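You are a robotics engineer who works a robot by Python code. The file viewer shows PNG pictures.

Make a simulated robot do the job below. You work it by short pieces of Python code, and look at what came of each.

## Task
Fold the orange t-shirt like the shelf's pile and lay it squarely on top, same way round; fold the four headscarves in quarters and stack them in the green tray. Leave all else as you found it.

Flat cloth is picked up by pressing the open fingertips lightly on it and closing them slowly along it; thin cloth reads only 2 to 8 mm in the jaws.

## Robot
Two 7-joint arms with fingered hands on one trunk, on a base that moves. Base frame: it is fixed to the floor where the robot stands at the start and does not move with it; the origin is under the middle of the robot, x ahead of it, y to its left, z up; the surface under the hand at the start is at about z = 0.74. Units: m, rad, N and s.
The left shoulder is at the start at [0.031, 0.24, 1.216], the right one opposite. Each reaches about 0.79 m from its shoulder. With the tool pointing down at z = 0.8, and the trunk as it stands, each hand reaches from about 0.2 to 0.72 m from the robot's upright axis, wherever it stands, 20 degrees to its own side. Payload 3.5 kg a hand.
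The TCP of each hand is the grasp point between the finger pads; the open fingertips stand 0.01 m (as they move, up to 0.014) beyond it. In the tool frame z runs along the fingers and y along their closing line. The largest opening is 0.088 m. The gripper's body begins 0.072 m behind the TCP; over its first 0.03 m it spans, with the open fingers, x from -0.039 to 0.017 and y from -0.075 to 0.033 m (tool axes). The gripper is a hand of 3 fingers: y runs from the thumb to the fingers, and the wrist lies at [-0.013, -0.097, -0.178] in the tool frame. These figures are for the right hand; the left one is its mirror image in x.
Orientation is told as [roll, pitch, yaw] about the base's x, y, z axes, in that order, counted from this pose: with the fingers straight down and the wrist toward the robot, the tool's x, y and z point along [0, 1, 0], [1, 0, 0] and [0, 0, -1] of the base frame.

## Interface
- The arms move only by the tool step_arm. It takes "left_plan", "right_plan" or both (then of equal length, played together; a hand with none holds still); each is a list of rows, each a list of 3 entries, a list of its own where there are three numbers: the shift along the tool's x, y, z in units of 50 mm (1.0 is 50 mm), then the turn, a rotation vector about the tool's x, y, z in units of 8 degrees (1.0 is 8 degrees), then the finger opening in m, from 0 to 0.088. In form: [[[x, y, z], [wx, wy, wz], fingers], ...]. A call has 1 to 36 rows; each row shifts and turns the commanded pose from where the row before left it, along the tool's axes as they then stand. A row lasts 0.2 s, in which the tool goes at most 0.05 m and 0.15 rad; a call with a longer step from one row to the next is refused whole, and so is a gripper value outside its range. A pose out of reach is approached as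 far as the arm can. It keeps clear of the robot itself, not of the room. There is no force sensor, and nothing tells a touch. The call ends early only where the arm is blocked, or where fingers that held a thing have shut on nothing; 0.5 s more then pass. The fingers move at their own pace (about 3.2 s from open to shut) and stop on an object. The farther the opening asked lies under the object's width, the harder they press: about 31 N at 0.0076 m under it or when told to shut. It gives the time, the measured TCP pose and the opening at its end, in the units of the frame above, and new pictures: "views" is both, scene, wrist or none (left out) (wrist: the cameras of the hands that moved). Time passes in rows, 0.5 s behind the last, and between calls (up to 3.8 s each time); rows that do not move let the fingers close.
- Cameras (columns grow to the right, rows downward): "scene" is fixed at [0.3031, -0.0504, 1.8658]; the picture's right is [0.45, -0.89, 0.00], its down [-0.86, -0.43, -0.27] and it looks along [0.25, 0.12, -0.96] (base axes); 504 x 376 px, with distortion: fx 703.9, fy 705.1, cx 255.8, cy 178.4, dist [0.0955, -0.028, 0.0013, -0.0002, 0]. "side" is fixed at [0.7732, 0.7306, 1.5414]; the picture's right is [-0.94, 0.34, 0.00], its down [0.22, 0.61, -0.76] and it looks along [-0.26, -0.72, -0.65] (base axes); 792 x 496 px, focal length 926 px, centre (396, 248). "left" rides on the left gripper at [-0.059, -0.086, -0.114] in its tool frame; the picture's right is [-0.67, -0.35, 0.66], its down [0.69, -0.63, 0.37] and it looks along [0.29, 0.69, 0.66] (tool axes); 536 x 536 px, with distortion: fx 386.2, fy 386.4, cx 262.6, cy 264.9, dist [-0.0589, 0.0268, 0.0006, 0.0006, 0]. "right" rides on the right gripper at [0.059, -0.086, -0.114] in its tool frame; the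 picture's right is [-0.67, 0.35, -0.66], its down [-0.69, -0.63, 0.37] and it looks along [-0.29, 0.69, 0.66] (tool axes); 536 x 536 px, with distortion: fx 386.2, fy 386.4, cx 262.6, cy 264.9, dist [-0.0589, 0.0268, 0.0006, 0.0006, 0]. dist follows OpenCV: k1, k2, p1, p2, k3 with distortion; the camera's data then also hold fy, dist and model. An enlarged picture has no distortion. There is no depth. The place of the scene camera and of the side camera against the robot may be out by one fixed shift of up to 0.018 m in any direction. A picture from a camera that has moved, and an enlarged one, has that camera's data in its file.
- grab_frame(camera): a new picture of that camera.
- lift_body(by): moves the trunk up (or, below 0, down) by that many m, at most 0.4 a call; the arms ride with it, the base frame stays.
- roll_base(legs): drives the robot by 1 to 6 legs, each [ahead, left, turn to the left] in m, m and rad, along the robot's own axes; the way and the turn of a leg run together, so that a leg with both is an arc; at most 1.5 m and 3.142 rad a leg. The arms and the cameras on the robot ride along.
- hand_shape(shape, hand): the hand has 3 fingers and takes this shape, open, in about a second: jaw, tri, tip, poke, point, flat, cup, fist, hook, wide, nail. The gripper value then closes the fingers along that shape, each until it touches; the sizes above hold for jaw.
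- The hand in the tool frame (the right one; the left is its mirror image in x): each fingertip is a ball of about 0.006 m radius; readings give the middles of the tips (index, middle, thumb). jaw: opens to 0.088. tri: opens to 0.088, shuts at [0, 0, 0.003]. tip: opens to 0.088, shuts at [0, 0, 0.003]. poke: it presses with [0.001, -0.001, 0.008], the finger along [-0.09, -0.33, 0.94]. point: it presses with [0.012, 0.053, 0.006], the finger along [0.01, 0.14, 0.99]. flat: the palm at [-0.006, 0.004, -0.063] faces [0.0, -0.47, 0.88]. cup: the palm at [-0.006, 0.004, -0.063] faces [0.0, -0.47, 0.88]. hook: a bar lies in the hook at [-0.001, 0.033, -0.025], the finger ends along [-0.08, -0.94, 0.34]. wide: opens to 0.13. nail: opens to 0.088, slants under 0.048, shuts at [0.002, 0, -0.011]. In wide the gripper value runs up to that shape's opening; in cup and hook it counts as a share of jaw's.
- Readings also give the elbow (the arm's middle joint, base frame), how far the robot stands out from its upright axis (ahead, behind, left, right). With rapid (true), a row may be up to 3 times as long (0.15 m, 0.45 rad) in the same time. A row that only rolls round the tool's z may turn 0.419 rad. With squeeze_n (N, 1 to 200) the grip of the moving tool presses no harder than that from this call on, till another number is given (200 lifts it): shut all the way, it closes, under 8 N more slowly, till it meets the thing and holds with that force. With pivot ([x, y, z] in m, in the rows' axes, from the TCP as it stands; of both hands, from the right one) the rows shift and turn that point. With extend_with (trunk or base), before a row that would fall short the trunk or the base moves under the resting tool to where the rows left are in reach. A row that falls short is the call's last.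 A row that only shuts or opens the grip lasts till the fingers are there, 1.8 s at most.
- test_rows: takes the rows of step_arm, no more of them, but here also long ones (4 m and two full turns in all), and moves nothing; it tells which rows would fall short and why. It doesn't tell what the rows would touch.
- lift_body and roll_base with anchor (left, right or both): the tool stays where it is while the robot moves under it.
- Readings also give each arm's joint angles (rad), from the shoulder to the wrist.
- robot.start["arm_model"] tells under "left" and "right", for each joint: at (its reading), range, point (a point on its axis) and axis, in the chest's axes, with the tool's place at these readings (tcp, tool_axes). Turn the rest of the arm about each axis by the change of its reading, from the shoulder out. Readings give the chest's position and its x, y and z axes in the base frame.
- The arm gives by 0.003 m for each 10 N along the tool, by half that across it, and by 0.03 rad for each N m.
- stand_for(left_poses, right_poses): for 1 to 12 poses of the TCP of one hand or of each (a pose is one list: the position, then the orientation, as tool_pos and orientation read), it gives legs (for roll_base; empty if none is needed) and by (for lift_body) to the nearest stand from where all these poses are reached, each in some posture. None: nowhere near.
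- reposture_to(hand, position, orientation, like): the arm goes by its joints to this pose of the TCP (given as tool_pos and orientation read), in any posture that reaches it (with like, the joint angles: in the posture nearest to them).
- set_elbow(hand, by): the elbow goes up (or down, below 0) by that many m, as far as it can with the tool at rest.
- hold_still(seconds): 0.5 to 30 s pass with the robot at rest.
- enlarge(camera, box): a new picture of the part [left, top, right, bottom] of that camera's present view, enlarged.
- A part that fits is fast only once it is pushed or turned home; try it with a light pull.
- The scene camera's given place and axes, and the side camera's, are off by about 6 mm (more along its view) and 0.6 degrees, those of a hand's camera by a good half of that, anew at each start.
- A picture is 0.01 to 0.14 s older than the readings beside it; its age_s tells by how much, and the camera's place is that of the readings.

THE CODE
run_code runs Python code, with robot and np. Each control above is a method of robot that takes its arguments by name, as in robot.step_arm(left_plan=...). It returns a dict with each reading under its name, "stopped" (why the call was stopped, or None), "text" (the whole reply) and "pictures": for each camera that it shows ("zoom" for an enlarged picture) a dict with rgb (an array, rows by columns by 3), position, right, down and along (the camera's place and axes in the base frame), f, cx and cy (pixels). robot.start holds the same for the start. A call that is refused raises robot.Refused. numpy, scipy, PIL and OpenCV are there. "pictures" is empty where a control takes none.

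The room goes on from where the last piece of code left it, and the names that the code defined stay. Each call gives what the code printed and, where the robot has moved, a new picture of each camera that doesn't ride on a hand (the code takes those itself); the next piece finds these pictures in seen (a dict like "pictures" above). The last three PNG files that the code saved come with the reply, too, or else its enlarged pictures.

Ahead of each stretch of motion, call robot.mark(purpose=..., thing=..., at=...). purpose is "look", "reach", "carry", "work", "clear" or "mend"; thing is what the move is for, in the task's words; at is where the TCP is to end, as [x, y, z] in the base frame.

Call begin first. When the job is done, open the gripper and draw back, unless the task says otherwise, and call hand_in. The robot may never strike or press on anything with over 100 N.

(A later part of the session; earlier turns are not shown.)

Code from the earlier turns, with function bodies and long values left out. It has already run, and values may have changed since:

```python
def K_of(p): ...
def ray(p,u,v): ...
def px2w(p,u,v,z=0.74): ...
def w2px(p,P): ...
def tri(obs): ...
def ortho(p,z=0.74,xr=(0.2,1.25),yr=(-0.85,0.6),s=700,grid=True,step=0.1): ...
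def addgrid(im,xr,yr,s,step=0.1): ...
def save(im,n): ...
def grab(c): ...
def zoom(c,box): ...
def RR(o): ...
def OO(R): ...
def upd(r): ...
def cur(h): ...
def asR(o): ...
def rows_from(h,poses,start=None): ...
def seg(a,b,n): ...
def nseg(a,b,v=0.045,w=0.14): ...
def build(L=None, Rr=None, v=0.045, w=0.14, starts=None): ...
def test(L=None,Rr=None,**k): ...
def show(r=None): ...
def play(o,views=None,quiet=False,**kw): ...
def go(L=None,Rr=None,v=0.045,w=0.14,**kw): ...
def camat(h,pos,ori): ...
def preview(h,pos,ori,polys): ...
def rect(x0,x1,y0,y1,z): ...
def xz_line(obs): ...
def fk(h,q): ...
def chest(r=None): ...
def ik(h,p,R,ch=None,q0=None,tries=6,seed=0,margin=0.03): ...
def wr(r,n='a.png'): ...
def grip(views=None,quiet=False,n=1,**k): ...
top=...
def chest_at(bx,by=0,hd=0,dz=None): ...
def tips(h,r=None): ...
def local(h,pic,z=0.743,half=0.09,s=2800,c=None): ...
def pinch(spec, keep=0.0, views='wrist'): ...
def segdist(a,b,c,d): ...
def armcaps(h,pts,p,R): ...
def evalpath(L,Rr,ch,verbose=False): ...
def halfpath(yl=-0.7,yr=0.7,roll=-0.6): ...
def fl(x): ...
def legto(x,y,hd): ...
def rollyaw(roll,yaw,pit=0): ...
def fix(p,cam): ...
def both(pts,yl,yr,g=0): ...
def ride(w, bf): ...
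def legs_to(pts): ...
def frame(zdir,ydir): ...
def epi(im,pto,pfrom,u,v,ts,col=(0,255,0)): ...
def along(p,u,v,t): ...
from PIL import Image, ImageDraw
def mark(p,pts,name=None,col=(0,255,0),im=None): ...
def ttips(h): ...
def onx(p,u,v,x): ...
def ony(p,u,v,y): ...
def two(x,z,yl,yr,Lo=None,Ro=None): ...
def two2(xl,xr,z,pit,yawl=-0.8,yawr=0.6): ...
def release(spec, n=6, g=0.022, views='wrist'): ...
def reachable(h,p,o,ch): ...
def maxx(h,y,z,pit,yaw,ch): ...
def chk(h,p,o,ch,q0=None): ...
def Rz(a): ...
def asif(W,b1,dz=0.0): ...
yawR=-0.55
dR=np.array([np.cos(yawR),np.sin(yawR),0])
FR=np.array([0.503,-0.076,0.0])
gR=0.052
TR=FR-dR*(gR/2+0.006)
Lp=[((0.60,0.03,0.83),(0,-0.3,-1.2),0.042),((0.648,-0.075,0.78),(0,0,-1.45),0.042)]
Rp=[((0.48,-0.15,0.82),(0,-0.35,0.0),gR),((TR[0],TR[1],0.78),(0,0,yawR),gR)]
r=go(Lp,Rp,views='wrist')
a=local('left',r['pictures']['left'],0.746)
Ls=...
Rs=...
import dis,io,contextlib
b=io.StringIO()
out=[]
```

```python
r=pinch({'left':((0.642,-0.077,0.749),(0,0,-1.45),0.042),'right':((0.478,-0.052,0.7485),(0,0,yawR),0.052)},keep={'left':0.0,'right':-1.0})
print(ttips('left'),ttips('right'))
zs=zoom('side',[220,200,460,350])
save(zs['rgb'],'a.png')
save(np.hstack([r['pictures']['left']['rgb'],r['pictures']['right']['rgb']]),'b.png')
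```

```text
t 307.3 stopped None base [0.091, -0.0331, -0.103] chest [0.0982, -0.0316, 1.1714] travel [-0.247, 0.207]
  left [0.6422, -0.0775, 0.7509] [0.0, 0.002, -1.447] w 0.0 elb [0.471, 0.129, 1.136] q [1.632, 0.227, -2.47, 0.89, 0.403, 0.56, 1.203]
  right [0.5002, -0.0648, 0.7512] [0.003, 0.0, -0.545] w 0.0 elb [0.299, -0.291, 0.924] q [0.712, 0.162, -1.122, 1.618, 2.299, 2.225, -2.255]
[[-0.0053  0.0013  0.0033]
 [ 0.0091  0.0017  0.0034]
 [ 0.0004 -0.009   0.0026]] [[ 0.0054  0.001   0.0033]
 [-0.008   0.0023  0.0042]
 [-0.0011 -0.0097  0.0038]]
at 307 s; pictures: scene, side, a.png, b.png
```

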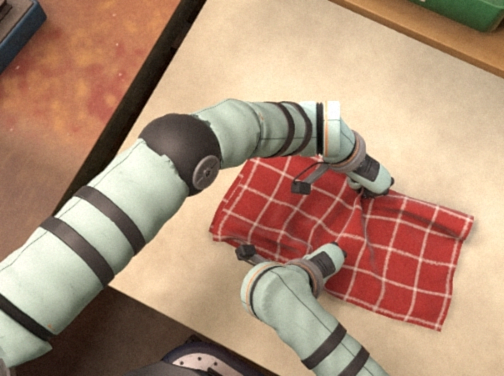

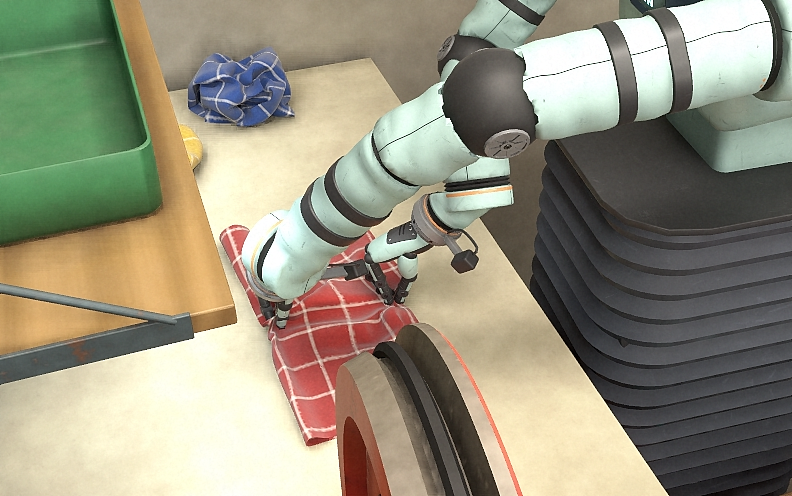

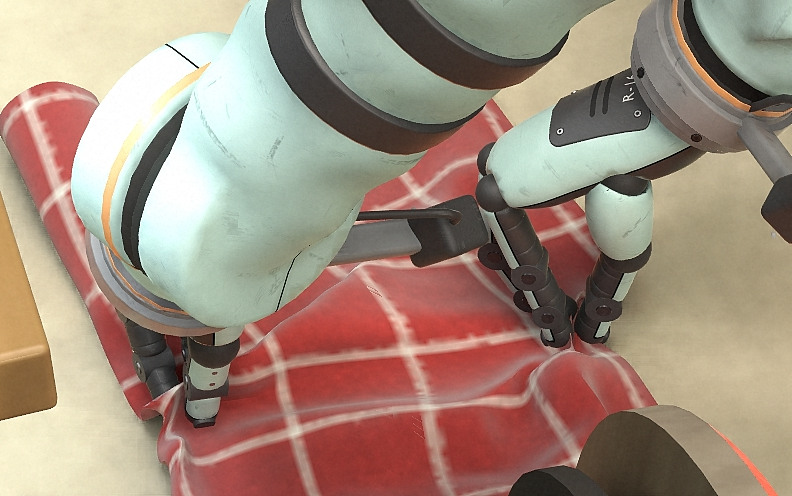

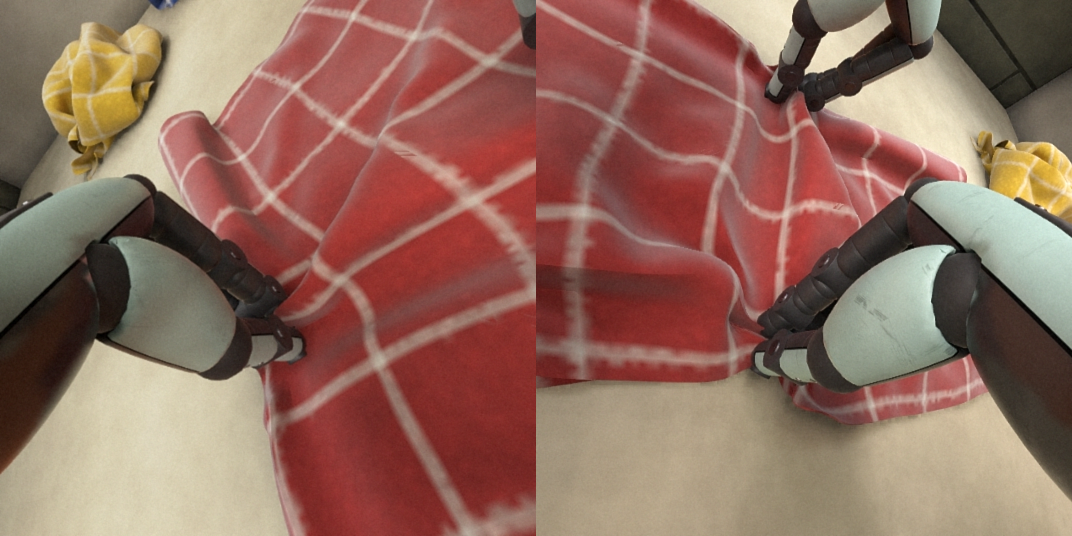

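```python
robot.mark(purpose='work',thing='red headscarf: lift it by its middle so it folds in quarters',at=[0.642,-0.075,0.97])
r=go([((0.643,-0.076,0.815),(0,-0.1,-1.45),0.0)],[((0.497,-0.068,0.82),(0,-0.15,-0.5),0.0)],v=0.02,views='wrist')
print(ttips('left'),ttips('right'))
zs=zoom('side',[220,170,460,330])
save(zs['rgb'],'a.png')
save(np.hstack([r['pictures']['left']['rgb'],r['pictures']['right']['rgb']]),'b.png')
```

```text
t 308.7 stopped None base [0.091, -0.0331, -0.103] chest [0.0999, -0.0314, 1.1713] travel [-0.247, 0.207]
  left [0.6422, -0.0752, 0.8138] [0.005, -0.099, -1.454] w 0.0 elb [0.482, 0.178, 1.183] q [1.714, 0.445, -2.264, 1.154, 0.279, 0.468, 1.216]
  right [0.4973, -0.0674, 0.817] [0.0, -0.148, -0.501] w 0.0 elb [0.346, -0.305, 0.965] q [0.913, 0.243, -1.278, 1.817, 2.115, 2.608, -2.403]
[[-0.0053  0.0013  0.0033]
 [ 0.009   0.0004  0.0038]
 [ 0.0004 -0.009   0.0026]] [[ 0.0054  0.001   0.0033]
 [-0.0093  0.0025  0.004 ]
 [-0.002  -0.0088  0.0028]]
at 309 s; pictures: scene, side, a.png, b.png
```

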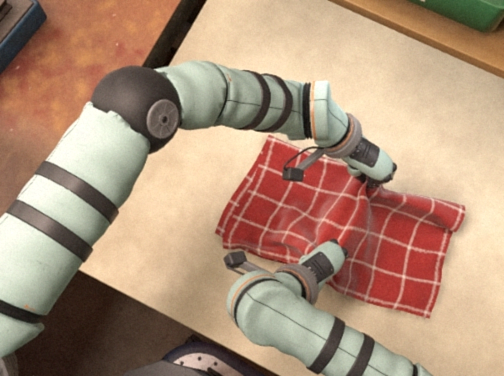

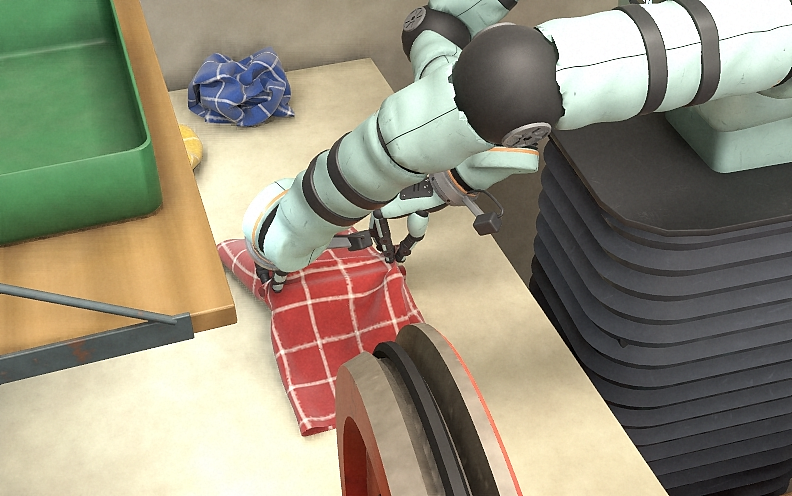

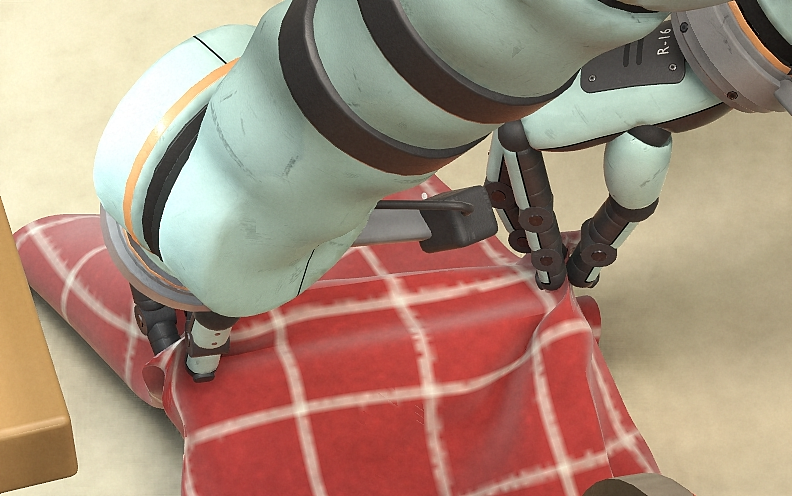

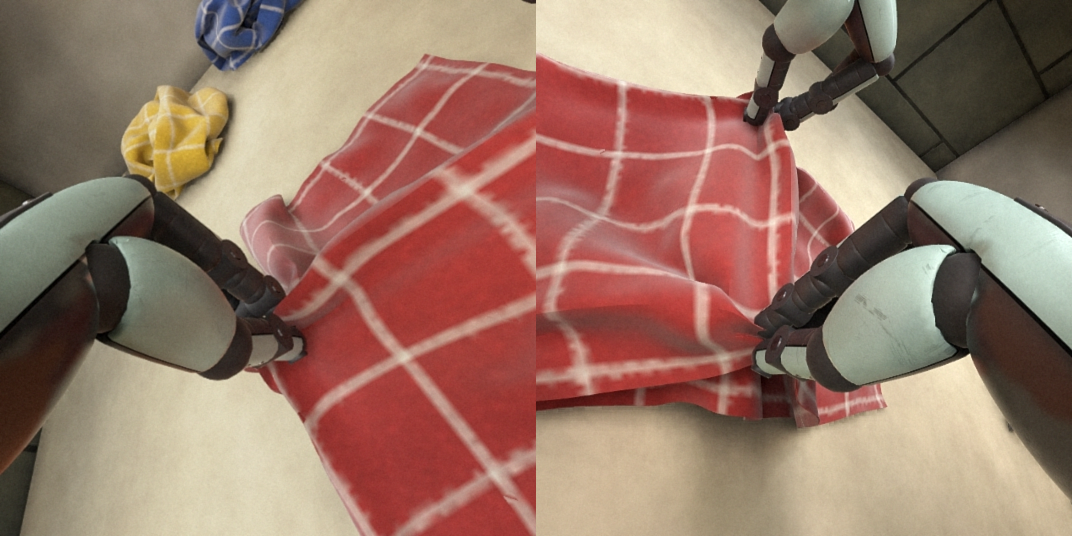

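```python
zr=zoom('right',[120,280,370,470]); zs=zoom('side',[360,220,440,330])
save(zr['rgb'],'a.png'); save(zs['rgb'],'b.png')
```

```text
at 309 s; pictures: a.png, b.png
```

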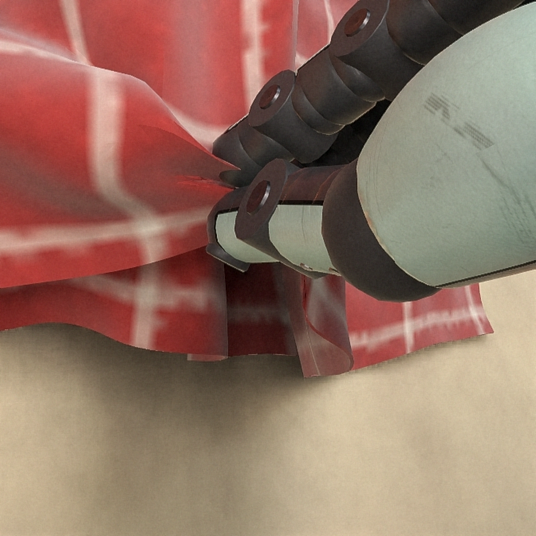

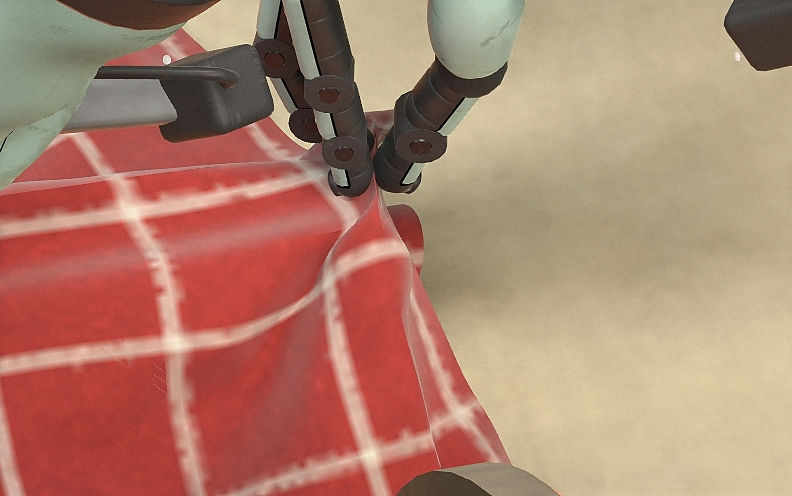

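```python
az=1.1
zc_=np.array([np.cos(az),np.sin(az),0.0])
Rw=frame((np.cos(az),np.sin(az),0.1),(np.sin(az),-np.cos(az),0))
Ls=[((0.635,-0.075,0.90),(0,-0.15,-1.4),0.0),((0.60,-0.04,1.04),(0,-0.25,-1.1),0.0),((0.57,0.03,1.12),(0,-0.3,-0.5),0.0)]
Rs=[((0.46,-0.10,0.86),(0,-0.35,-0.3),0.045),((0.46,-0.17,0.89),(0,-0.8,0.4),0.06),((0.48,-0.15,0.905),Rw,0.06)]
test(Ls,Rs); evalpath(Ls,Rs,chest(),True)
```

```text
every row is in reach
left fingertips at the last pose, as now bent (base frame): [[0.57, 0.025, 1.116], [0.577, 0.038, 1.115], [0.564, 0.034, 1.113]]
right fingertips at the last pose, as now bent (base frame): [[0.482, -0.148, 0.911], [0.485, -0.147, 0.897], [0.473, -0.143, 0.904]]
(np.float64(0.0), np.float64(0.0), np.float64(0.125)) [0.48 0.2  1.25] [ 0.34 -0.35  0.97] [ 1.9   0.6  -2.25  1.41  0.34  0.39  1.29] [ 0.9   0.4  -1.42  2.16  1.69  2.83 -2.7 ]
(np.float64(0.0), np.float64(0.0), np.float64(0.193)) [0.42 0.28 1.36] [ 0.28 -0.52  1.07] [ 2.24  0.95 -2.24  1.93  0.59  0.    1.49] [ 0.9   1.08 -1.73  2.36  1.8   1.4  -1.63]
(np.float64(0.0), np.float64(0.0), np.float64(0.244)) [0.35 0.34 1.4 ] [ 0.26 -0.5   1.03] [ 2.55  1.19 -2.27  2.31  1.02 -0.71  1.89] [ 0.76  0.98 -1.63  2.07  1.47  1.3   0.29]
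at 309 s; pictures: scene, side
```

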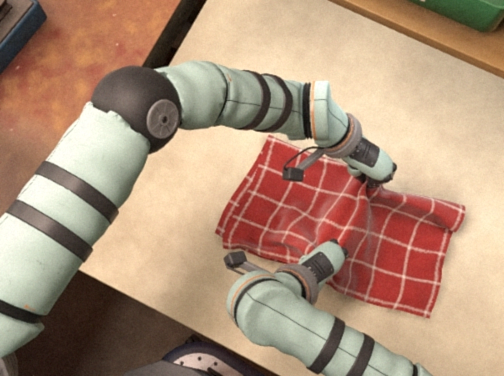

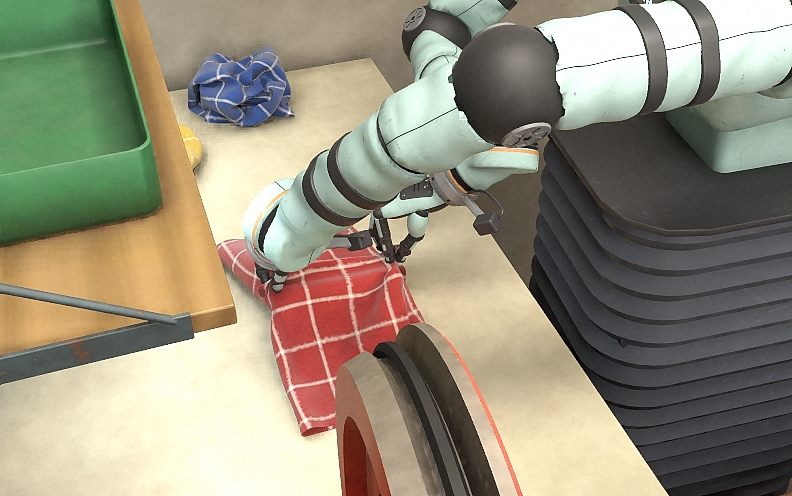

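```python
robot.mark(purpose='mend',thing='red headscarf: hang it from its middle to take both layers of the near edge',at=[0.57,0.03,1.12])
grip(right=0.03,quiet=True)
r=go(Ls,Rs,v=0.03,views='wrist')
print(ttips('left'))
save(np.hstack([r['pictures']['left']['rgb'],r['pictures']['right']['rgb']]),'b.png')
```

```text
t 315.0 stopped None base [0.091, -0.0331, -0.103] chest [0.0988, -0.0318, 1.1711] travel [-0.247, 0.207]
  left [0.5698, 0.0313, 1.1194] [0.002, -0.3, -0.501] w 0.0 elb [0.347, 0.35, 1.391] q [2.487, 1.234, -2.185, 2.313, 1.073, -0.766, 1.833]
  right [0.4804, -0.1489, 0.9054] [1.669, -0.005, -0.468] w 0.0568 elb [0.312, -0.485, 1.058] q [1.016, 0.932, -1.93, 2.068, 1.459, 1.562, 0.251]
[[-0.0053  0.0013  0.0033]
 [ 0.009   0.0009  0.0031]
 [ 0.0004 -0.009   0.0026]]
at 316 s; pictures: scene, side, b.png
```

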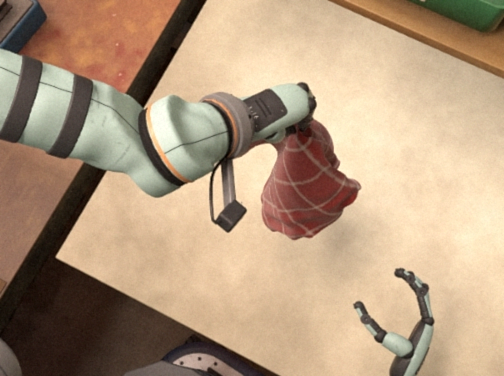

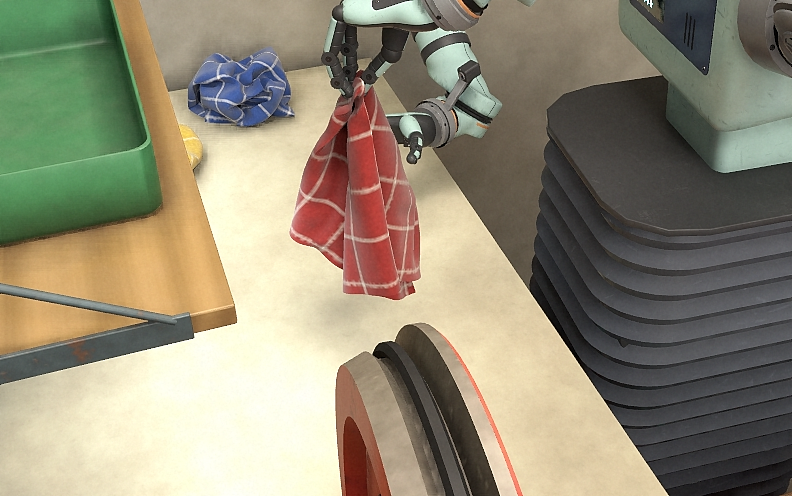

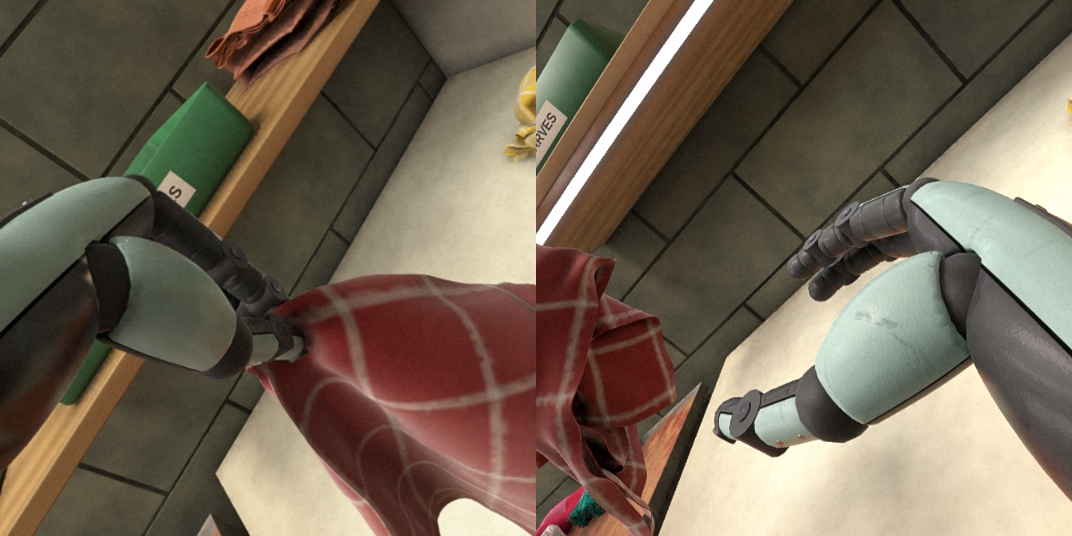

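```python
zr=zoom('right',[0,230,230,536]); zc=zoom('scene',[230,100,400,260]); zs=zoom('side',[250,60,470,320]); zl=zoom('left',[230,230,536,536])
save(np.hstack([zr['rgb'],zl['rgb']]),'a.png'); save(zc['rgb'],'b.png'); save(zs['rgb'],'c.png')
```

```text
at 316 s; pictures: a.png, b.png, c.png
```

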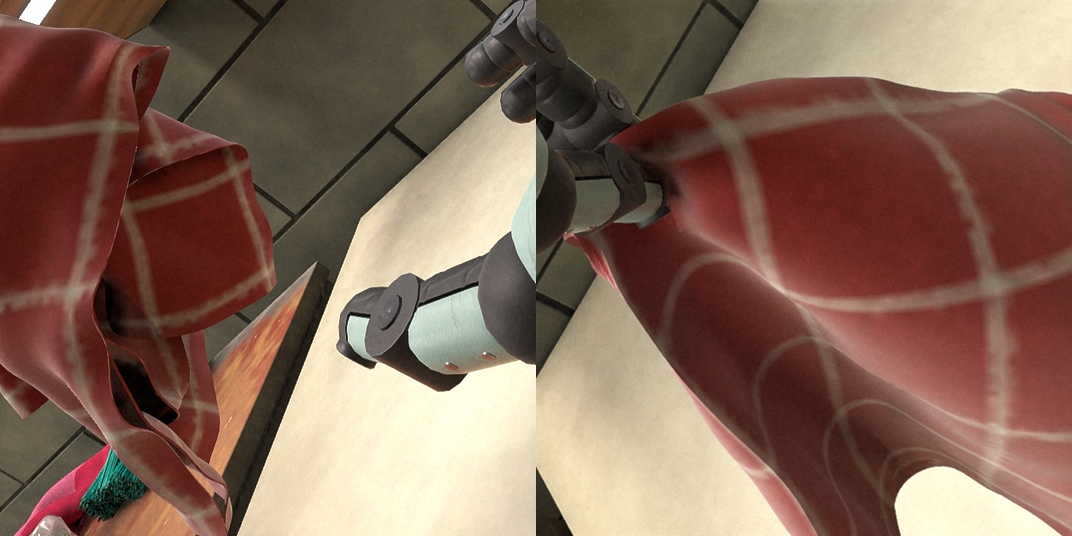

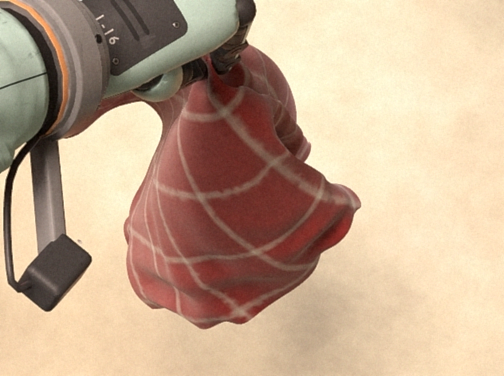

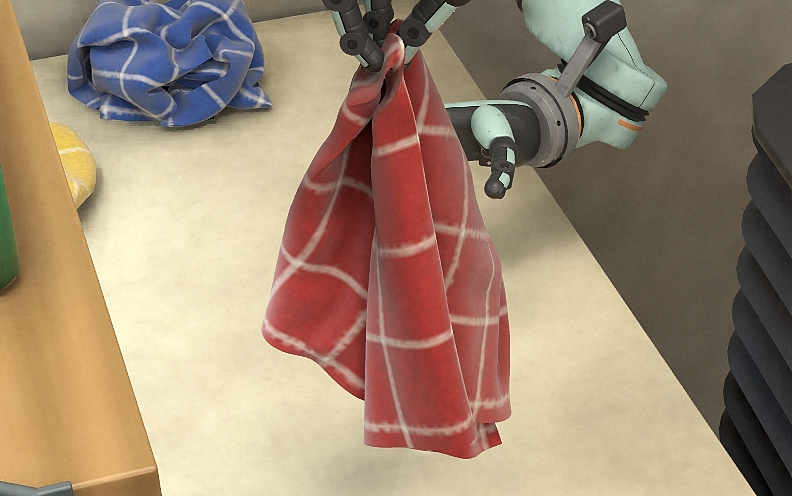

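```python
zr=zoom('right',[0,235,120,355]); zr2=zoom('right',[0,340,150,490]); zc=zoom('scene',[320,155,375,225])
from PIL import ImageEnhance
def bright(a,g=0.6): return (255*(a/255.0)**g).astype(np.uint8)
save(np.hstack([bright(zr['rgb']),bright(zr2['rgb'])]),'a.png'); save(zc['rgb'],'b.png')
```

```text
at 316 s; pictures: a.png, b.png
```

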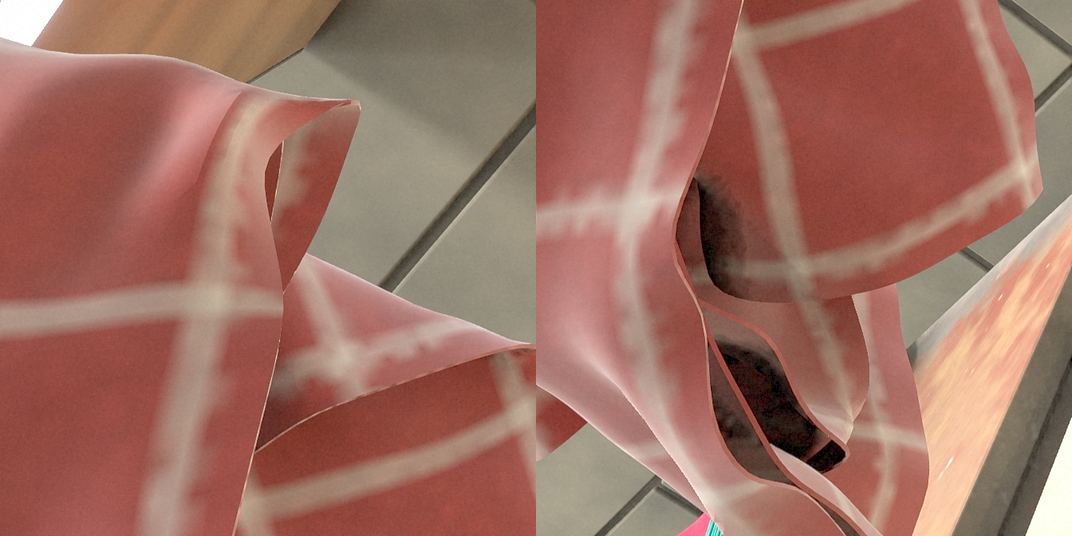

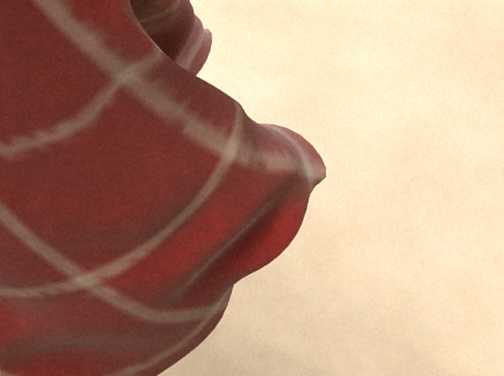

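```python
zcf=fix(zc,'scene')
tp=tips('right'); print(tp)
zc2=zoom('scene',[340,255,440,330]); zc2f=fix(zc2,'scene'); print(w2px(zc2f,tp))
mark(zc2f,tp,'a.png')
print('tip',tri([(zr,358,102),(zcf,326,172)]))
print('border x middle',tri([(zr,262,96),(zcf,310,178)]))
print('border x 4th',tri([(zr,205,300),(zcf,222,308)]))
zl=zoom('left',[336,230,536,430]); save(bright(zl['rgb']),'b.png')
im=Image.fromarray(zc['rgb']).copy()
for (u,v),col in [((358,102),(0,255,0)),((205,300),(0,0,255)),((0,42),(255,255,0)),((283,318),(0,255,255))]:
    d=ImageDraw.Draw(im)
    for t in np.arange(0.1,0.3,0.005):
        uv=w2px(zcf,np.array([along(zr,u,v,t)]))[0]; d.ellipse([uv[0]-1.5,uv[1]-1.5,uv[0]+1.5,uv[1]+1.5],fill=col)
im.save('c.png')
```

```text
[[ 0.5128 -0.1624  0.9105]
 [ 0.5133 -0.1618  0.897 ]
 [ 0.4497 -0.1308  0.905 ]]
[[276.2536  87.9212]
 [265.3978  92.4317]
 [ 68.9868 247.68  ]]
tip (array([ 0.5749, -0.0692,  0.989 ]), array([0.0032, 0.0032]))
border x middle (array([ 0.5683, -0.0656,  0.9986]), array([0.004, 0.004]))
border x 4th (array([ 0.5343, -0.0607,  0.9819]), array([0.0041, 0.0041]))
at 316 s; pictures: a.png, b.png, c.png
```

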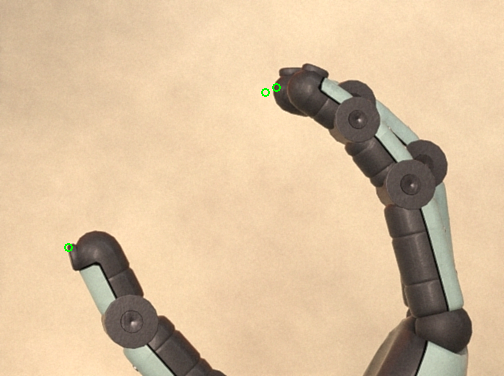

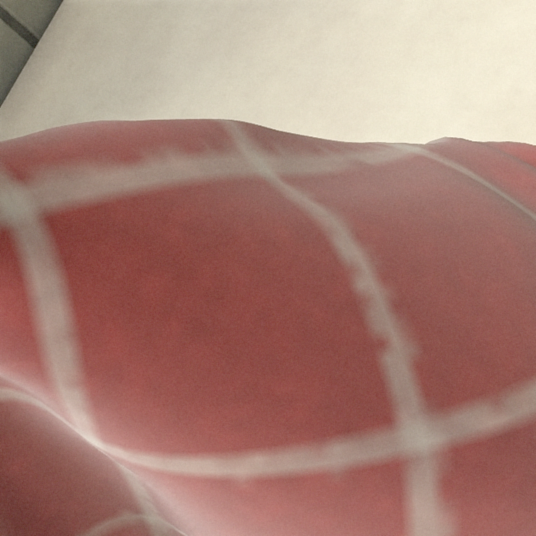

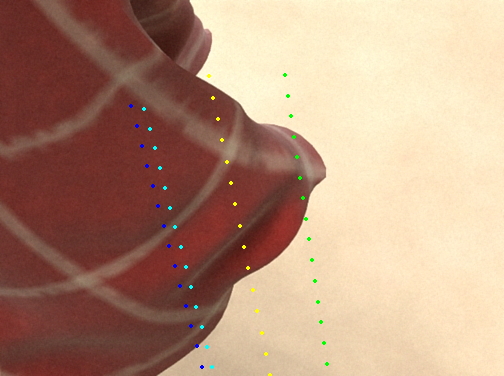

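```python
az=1.4
Rw=frame((np.cos(az),np.sin(az),0.1),(np.sin(az),-np.cos(az),0))
Ls=[((0.60,0.04,1.13),(0,-0.3,-1.5),0.0)]
Rs=[((0.495,-0.105,0.975),Rw,0.065)]
test(Ls,Rs); evalpath(Ls,Rs,chest(),True)
robot.mark(purpose='reach',thing='middle of the red headscarf\'s open edge',at=[0.52,0.0,1.02])
r=go(Ls,Rs,v=0.02,w=0.10)
```

```text
every row is in reach
left fingertips at the last pose, as now bent (base frame): [[0.596, 0.037, 1.127], [0.61, 0.038, 1.127], [0.6, 0.047, 1.124]]
right fingertips at the last pose, as now bent (base frame): [[0.53, -0.109, 0.98], [0.53, -0.108, 0.966], [0.46, -0.097, 0.975]]
(np.float64(0.0), np.float64(0.0), np.float64(0.187)) [0.38 0.31 1.39] [ 0.35 -0.48  1.13] [ 2.45  1.07 -2.5   1.69  0.16  0.89  1.22] [ 1.33  0.98 -2.    2.14  1.57  1.26  0.54]
t 318.8 stopped None base [0.0909, -0.0331, -0.103] chest [0.1001, -0.0315, 1.1711] travel [-0.247, 0.207]
  left [0.6005, 0.0397, 1.1294] [-0.002, -0.311, -1.501] w 0.0 elb [0.398, 0.392, 1.262] q [1.691, 1.292, -1.356, 1.719, 2.763, -0.984, -0.613]
  right [0.4956, -0.1054, 0.9744] [1.67, 0.005, -0.171] w 0.0624 elb [0.347, -0.48, 1.132] q [1.316, 0.991, -1.986, 2.152, 1.574, 1.248, 0.538]
at 319 s; pictures: scene, side
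```

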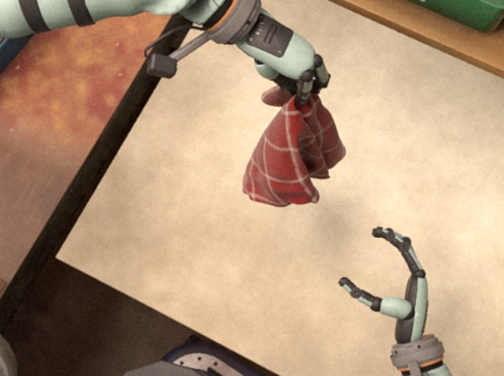

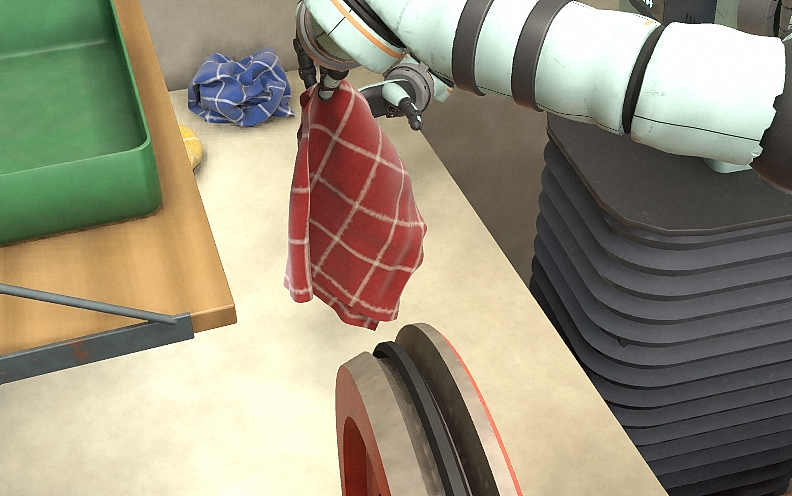

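```python
pr=grab('right'); zc=zoom('scene',[200,120,400,290]); zs=zoom('side',[250,40,490,300])
save(bright(pr['rgb'],0.8),'a.png'); save(zc['rgb'],'b.png'); save(zs['rgb'],'c.png')
```

```text
at 320 s; pictures: a.png, b.png, c.png
```

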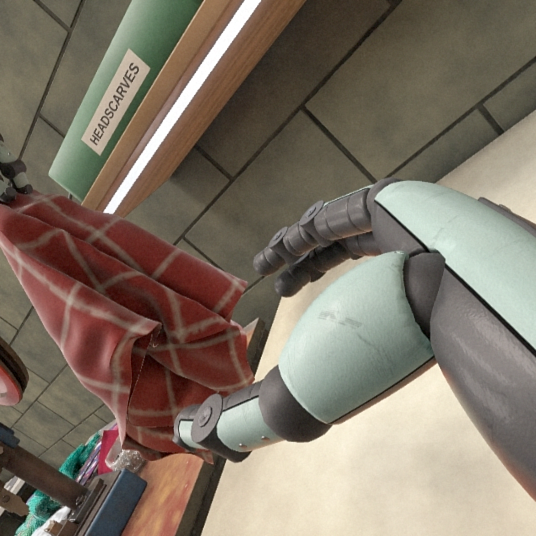

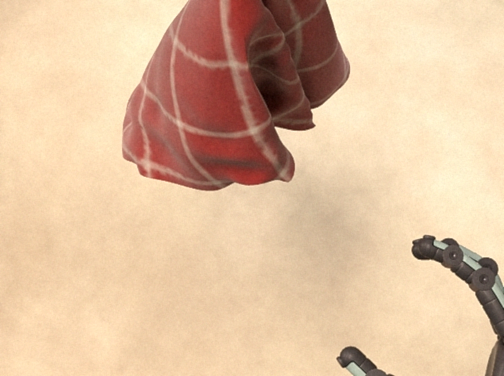

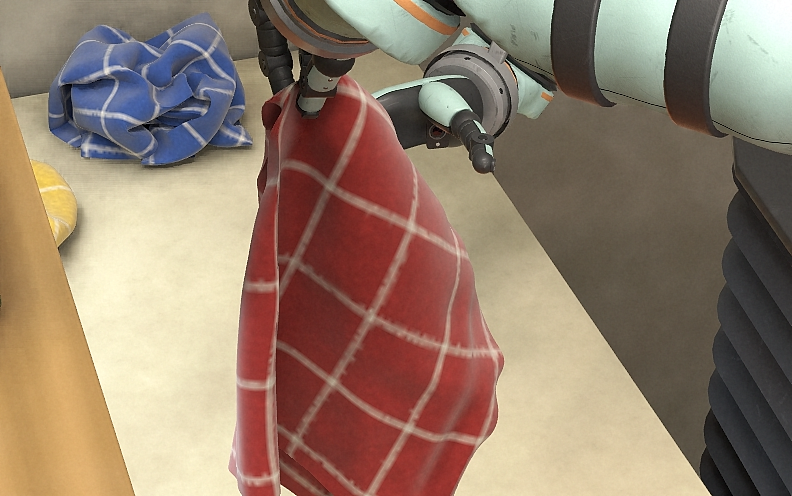

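```python
zr=zoom('right',[70,270,230,430]); zc=zoom('scene',[270,150,350,210])
save(bright(zr['rgb'],0.7),'a.png'); save(bright(zc['rgb'],0.8),'b.png')
zc2=zoom('scene',[320,215,420,300]); zc2f=fix(zc2,'scene'); tp=tips('right'); print(tp,w2px(zc2f,tp)); mark(zc2f,tp,'c.png')
```

```text
[[ 0.5338 -0.1093  0.9801]
 [ 0.5331 -0.1082  0.964 ]
 [ 0.4571 -0.0963  0.9746]] [[266.8847  69.5504]
 [253.5988  81.1203]
 [111.147  289.9537]]
at 320 s; pictures: a.png, b.png, c.png
```

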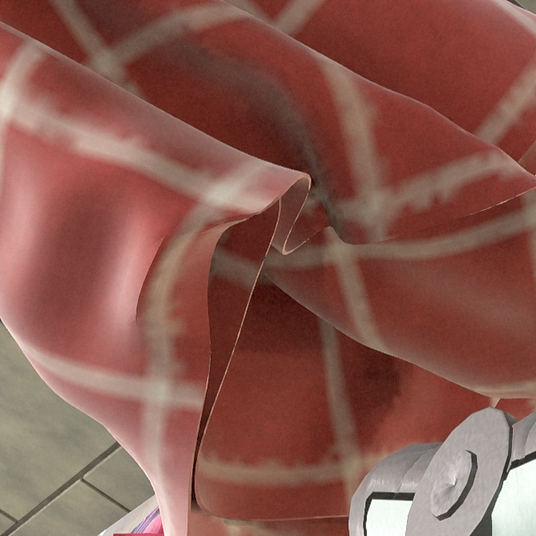

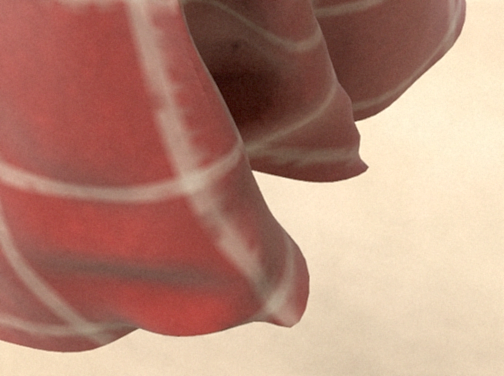

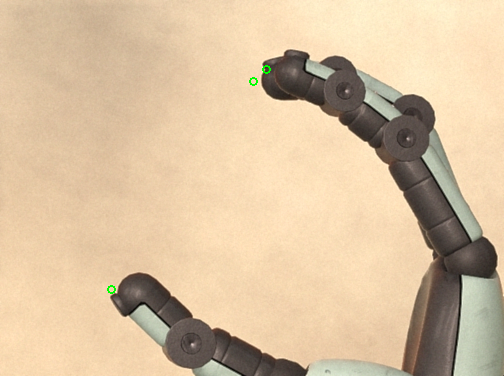

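```python
show()
zcf=fix(zc,'scene')
du,dv=-40,-6
A1=tri([(zr,222,192),(zcf,276+du,300+dv)]); A2=tri([(zr,10,100),(zcf,192+du,187+dv)]); A3=tri([(zr,250,213),(zcf,288+du,325+dv)]); A4=tri([(zr,310,178),(zcf,308+du,285+dv)]); A5=tri([(zr,158,392),(zcf,85+du,332+dv)])
for n,a in zip(['mid x border','mid x 8th','hem end','crest','4th x border'],[A1,A2,A3,A4,A5]): print(n,np.round(a[0],4),np.round(a[1],4))
m=A2[0]-A1[0]; print(np.linalg.norm(m),m/np.linalg.norm(m)); w=A5[0]-A1[0]; print(np.linalg.norm(w),w/np.linalg.norm(w))
print('6th x border',tri([(zr,372,215),(zcf,250+du,148+dv)]))
print(np.linalg.norm(cur('left')[0]-A1[0]))
pr=grab('right'); save(bright(pr['rgb'],0.8),'a.png')
```

```text
t 318.8 stopped None base [0.0909, -0.0331, -0.103] chest [0.1001, -0.0315, 1.1711] travel [-0.247, 0.207]
  left [0.6005, 0.0397, 1.1294] [-0.002, -0.311, -1.501] w 0.0 elb [0.398, 0.392, 1.262] q [1.691, 1.292, -1.356, 1.719, 2.763, -0.984, -0.613]
  right [0.4956, -0.1054, 0.9744] [1.67, 0.005, -0.171] w 0.0624 elb [0.347, -0.48, 1.132] q [1.316, 0.991, -1.986, 2.152, 1.574, 1.248, 0.538]
mid x border [ 0.5305 -0.017   1.0042] [0.0009 0.0009]
mid x 8th [0.5341 0.0049 1.0424] [0.0017 0.0017]
hem end [ 0.528  -0.021   0.9986] [0.0006 0.0006]
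crest [ 0.5399 -0.0215  0.9933] [0.0018 0.0018]
4th x border [0.5114 0.0155 0.9888] [0.0014 0.0014]
0.0442423807325089 [0.0818 0.4966 0.8641]
0.04072320014241692 [-0.4674  0.7984 -0.3795]
6th x border (array([0.565 , 0.004 , 0.9741]), array([0.0001, 0.0001]))
0.15425379293836725
at 320 s; pictures: a.png
```

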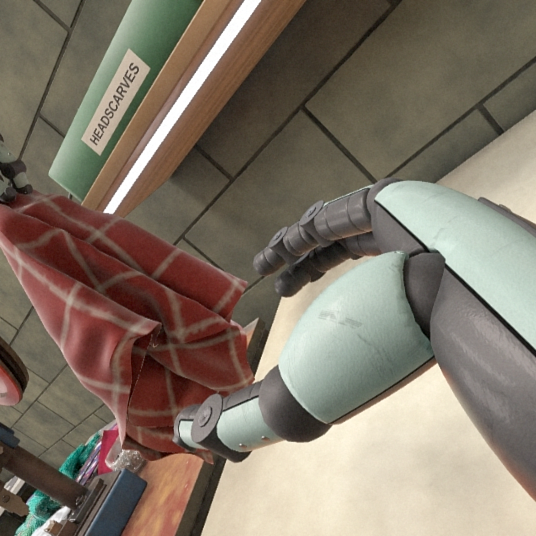

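```python
az,el=1.22,-0.12
z=np.array([np.cos(el)*np.cos(az),np.cos(el)*np.sin(az),np.sin(el)])
Rg=frame(z,(np.sin(az),-np.cos(az),-0.1)); T=np.array([0.533,0.008,1.017])
Rs=[(T-0.05*z,Rg,0.046),(T,Rg,0.044,0.02)]
test(None,Rs)
robot.mark(purpose='reach',thing='middle of the red headscarf\'s open edge',at=T.tolist())
r=go(None,Rs,v=0.035)
zr=zoom('right',[100,180,400,480]); zc=zoom('scene',[240,130,380,240])
save(bright(zr['rgb'],0.7),'a.png'); save(zc['rgb'],'b.png')
```

```text
every row is in reach
right fingertips at the last pose, as now bent (base frame): [[0.57, -0.002, 1.018], [0.568, -0.003, 1.004], [0.497, 0.024, 1.021]]
t 322.8 stopped None base [0.091, -0.0331, -0.103] chest [0.0999, -0.0308, 1.1709] travel [-0.247, 0.207]
  left [0.6002, 0.0404, 1.1295] [-0.002, -0.312, -1.499] w 0.0 elb [0.397, 0.392, 1.262] q [1.693, 1.292, -1.358, 1.723, 2.761, -0.981, -0.611]
  right [0.5332, 0.0076, 1.017] [1.45, 0.1, -0.367] w 0.0422 elb [0.419, -0.373, 1.177] q [1.606, 0.651, -1.84, 2.196, 2.379, 1.478, 0.03]
at 324 s; pictures: scene, side, a.png, b.png
```

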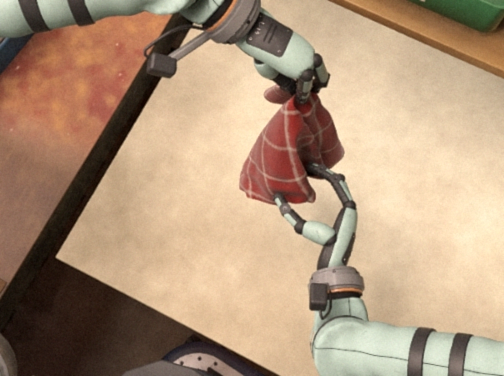

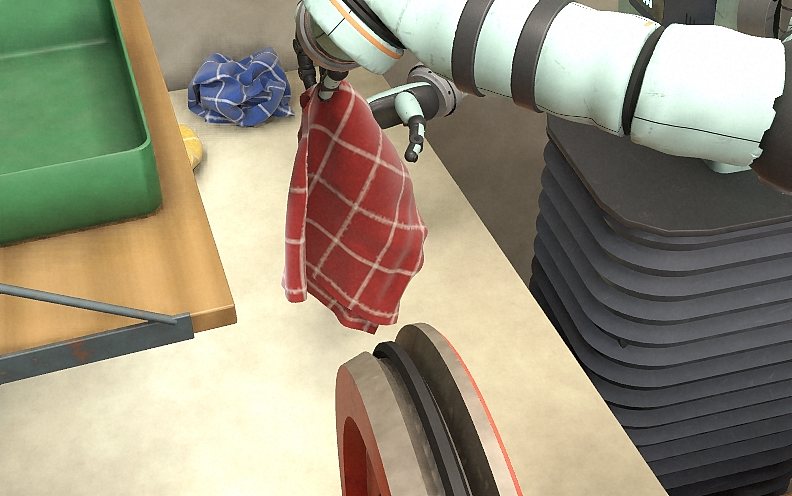

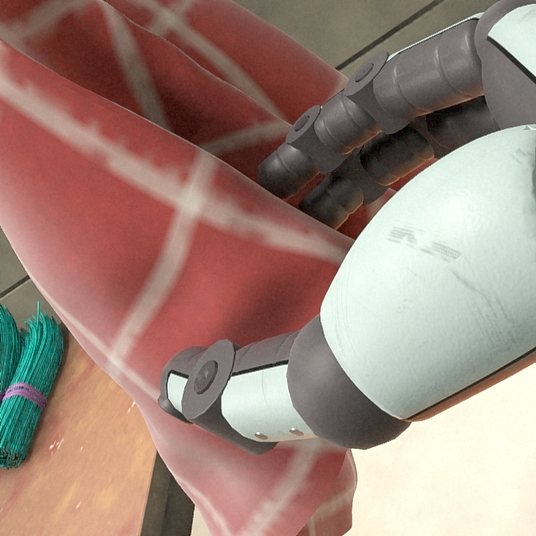

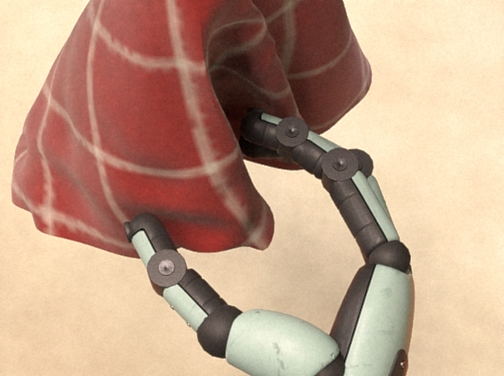

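```python
r=grip(right=0.0,n=2)
print(ttips('right'))
zr=zoom('right',[100,180,400,480]); zc=zoom('scene',[240,130,380,240])
save(bright(zr['rgb'],0.7),'a.png'); save(zc['rgb'],'b.png')
print(np.linalg.norm(cur('left')[0]-cur('right')[0]))
```

```text
t 326.0 stopped None base [0.091, -0.0331, -0.103] chest [0.0999, -0.0309, 1.1709] travel [-0.247, 0.207]
  left [0.6002, 0.0403, 1.1294] [-0.002, -0.312, -1.499] w 0.0 elb [0.397, 0.392, 1.262] q [1.693, 1.292, -1.358, 1.723, 2.761, -0.981, -0.611]
  right [0.5332, 0.0077, 1.0171] [1.45, 0.1, -0.367] w 0.0 elb [0.419, -0.373, 1.177] q [1.607, 0.651, -1.84, 2.196, 2.379, 1.478, 0.03]
[[ 0.0049  0.002   0.0023]
 [-0.0089  0.0033  0.0049]
 [-0.0002 -0.0072  0.0039]]
0.13477036024289615
at 327 s; pictures: scene, side, a.png, b.png
```

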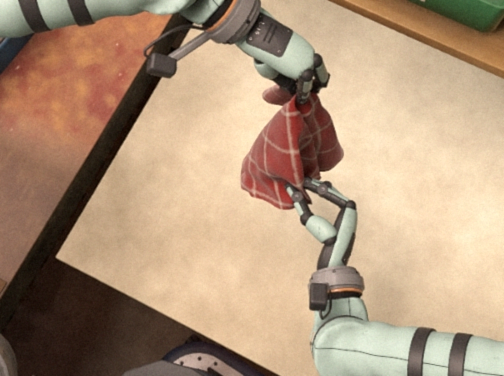

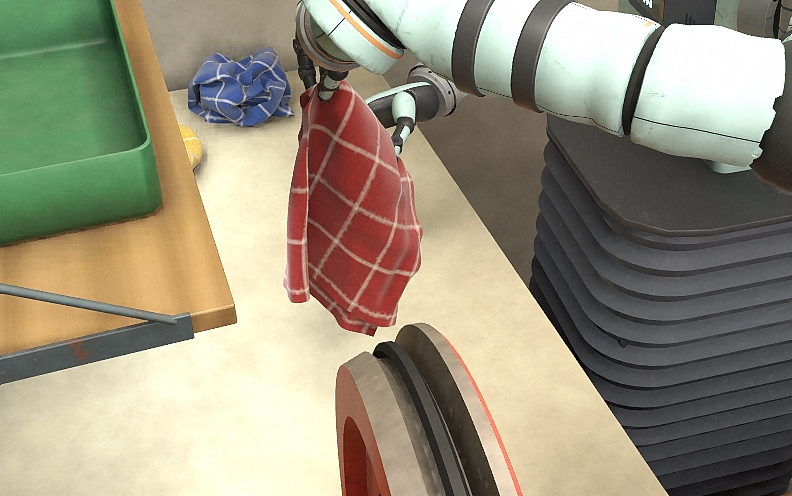

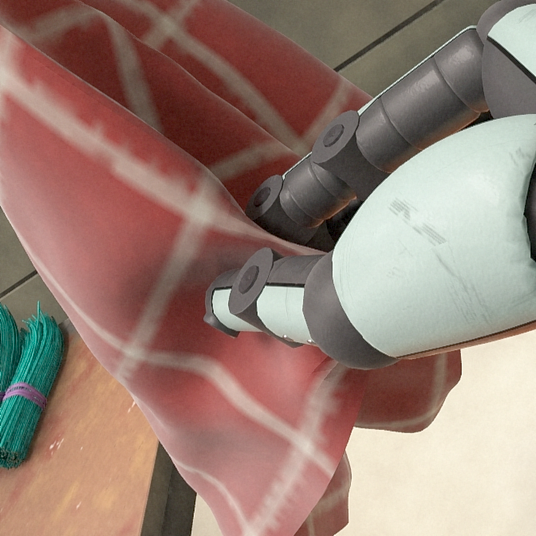

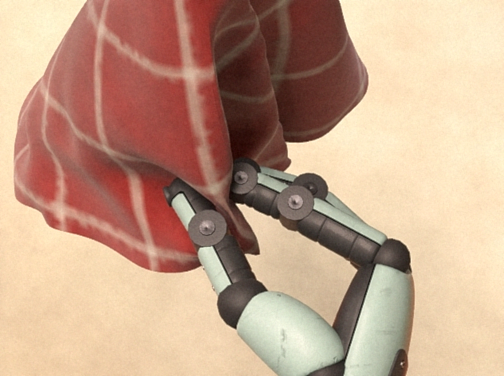

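```python
Lo=asR((0,-0.9,-0.2)); Ro=asR((0,-0.9,0.3))
Rm=frame((0.5,0.75,-0.45),(0.8,-0.2,0.55))
Ls=[((0.585,0.06,1.14),(0,-0.6,-0.85),0.0),((0.57,0.07,1.15),Lo,0.0)]
Rs=[((0.55,-0.05,1.075),Rm,0.0),((0.57,-0.072,1.15),Ro,0.0)]
test(Ls,Rs); evalpath(Ls,Rs,chest(),True)
b1=(0.135,0.03,0.0)
Lt=[((0.66,0.10,1.42),(0,-1.07,-0.2),0),((0.945,0.10,1.40),(0,-1.1,-0.2),0),((0.955,0.10,1.31),(0,-1.1,-0.2),0),((0.80,0.10,1.175),(0,-0.4,-0.3),0)]
Rt=[((0.66,-0.042,1.42),(0,-1.07,0.25),0),((0.945,-0.042,1.40),(0,-1.1,0.25),0),((0.955,-0.042,1.31),(0,-1.1,0.25),0),((0.80,-0.042,1.175),(0,-0.4,0.3),0)]
test(Ls+asif(Lt,b1,0.045),Rs+asif(Rt,b1,0.045))
```

```text
left hand would fall short: row 11, 12 (row 11: joint 4 at its end (1 is at the shoulder); short by 0.005 m and 0.122 rad; another posture of the arm reaches the last pose; with extend_with the robot looks for a place from which the rows are in reach)
left fingertips at the last pose, as now bent (base frame): [[0.572, 0.063, 1.149], [0.575, 0.077, 1.149], [0.567, 0.07, 1.141]]
right fingertips at the last pose, as now bent (base frame): [[0.571, -0.066, 1.15], [0.578, -0.078, 1.15], [0.567, -0.072, 1.143]]
(np.float64(0.0), np.float64(0.0), np.float64(0.082)) [0.32 0.4  1.37] [ 0.4  -0.39  1.28] [ 2.58  1.41 -2.54  2.27  2.43  0.3  -0.55] [ 1.93  0.81 -2.05  2.32  2.32  1.58 -0.55]
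(np.float64(0.03), np.float64(0.0), np.float64(0.048)) [0.36 0.26 1.43] [ 0.35 -0.34  1.39] [ 2.62  0.89 -2.54  2.48  2.82  1.65 -1.03] [ 2.4   0.76 -2.14  2.35  2.77  1.61 -1.17]
left hand would fall short: row 11, 12, 25 (row 11: joint 4 at its end (1 is at the shoulder); short by 0.005 m and 0.122 rad; another posture of the arm reaches the last pose; with extend_with the robot looks for a place from which the rows are in reach)
right hand would fall short: row 20, 21, 22, 23, 24, 31, 33 (row 20: joint 5, 7 at its end (1 is at the shoulder); short by 0.011 m and 0.017 rad; another posture of the arm reaches the last pose; with extend_with the robot looks for a place from which the rows are in reach)
left fingertips at the last pose, as now bent (base frame): [[0.76, -0.038, 1.127], [0.765, -0.025, 1.127], [0.754, -0.029, 1.123]]
right fingertips at the last pose, as now bent (base frame): [[0.747, -0.167, 1.129], [0.751, -0.18, 1.128], [0.739, -0.173, 1.125]]
at 327 s; pictures: scene, side
```

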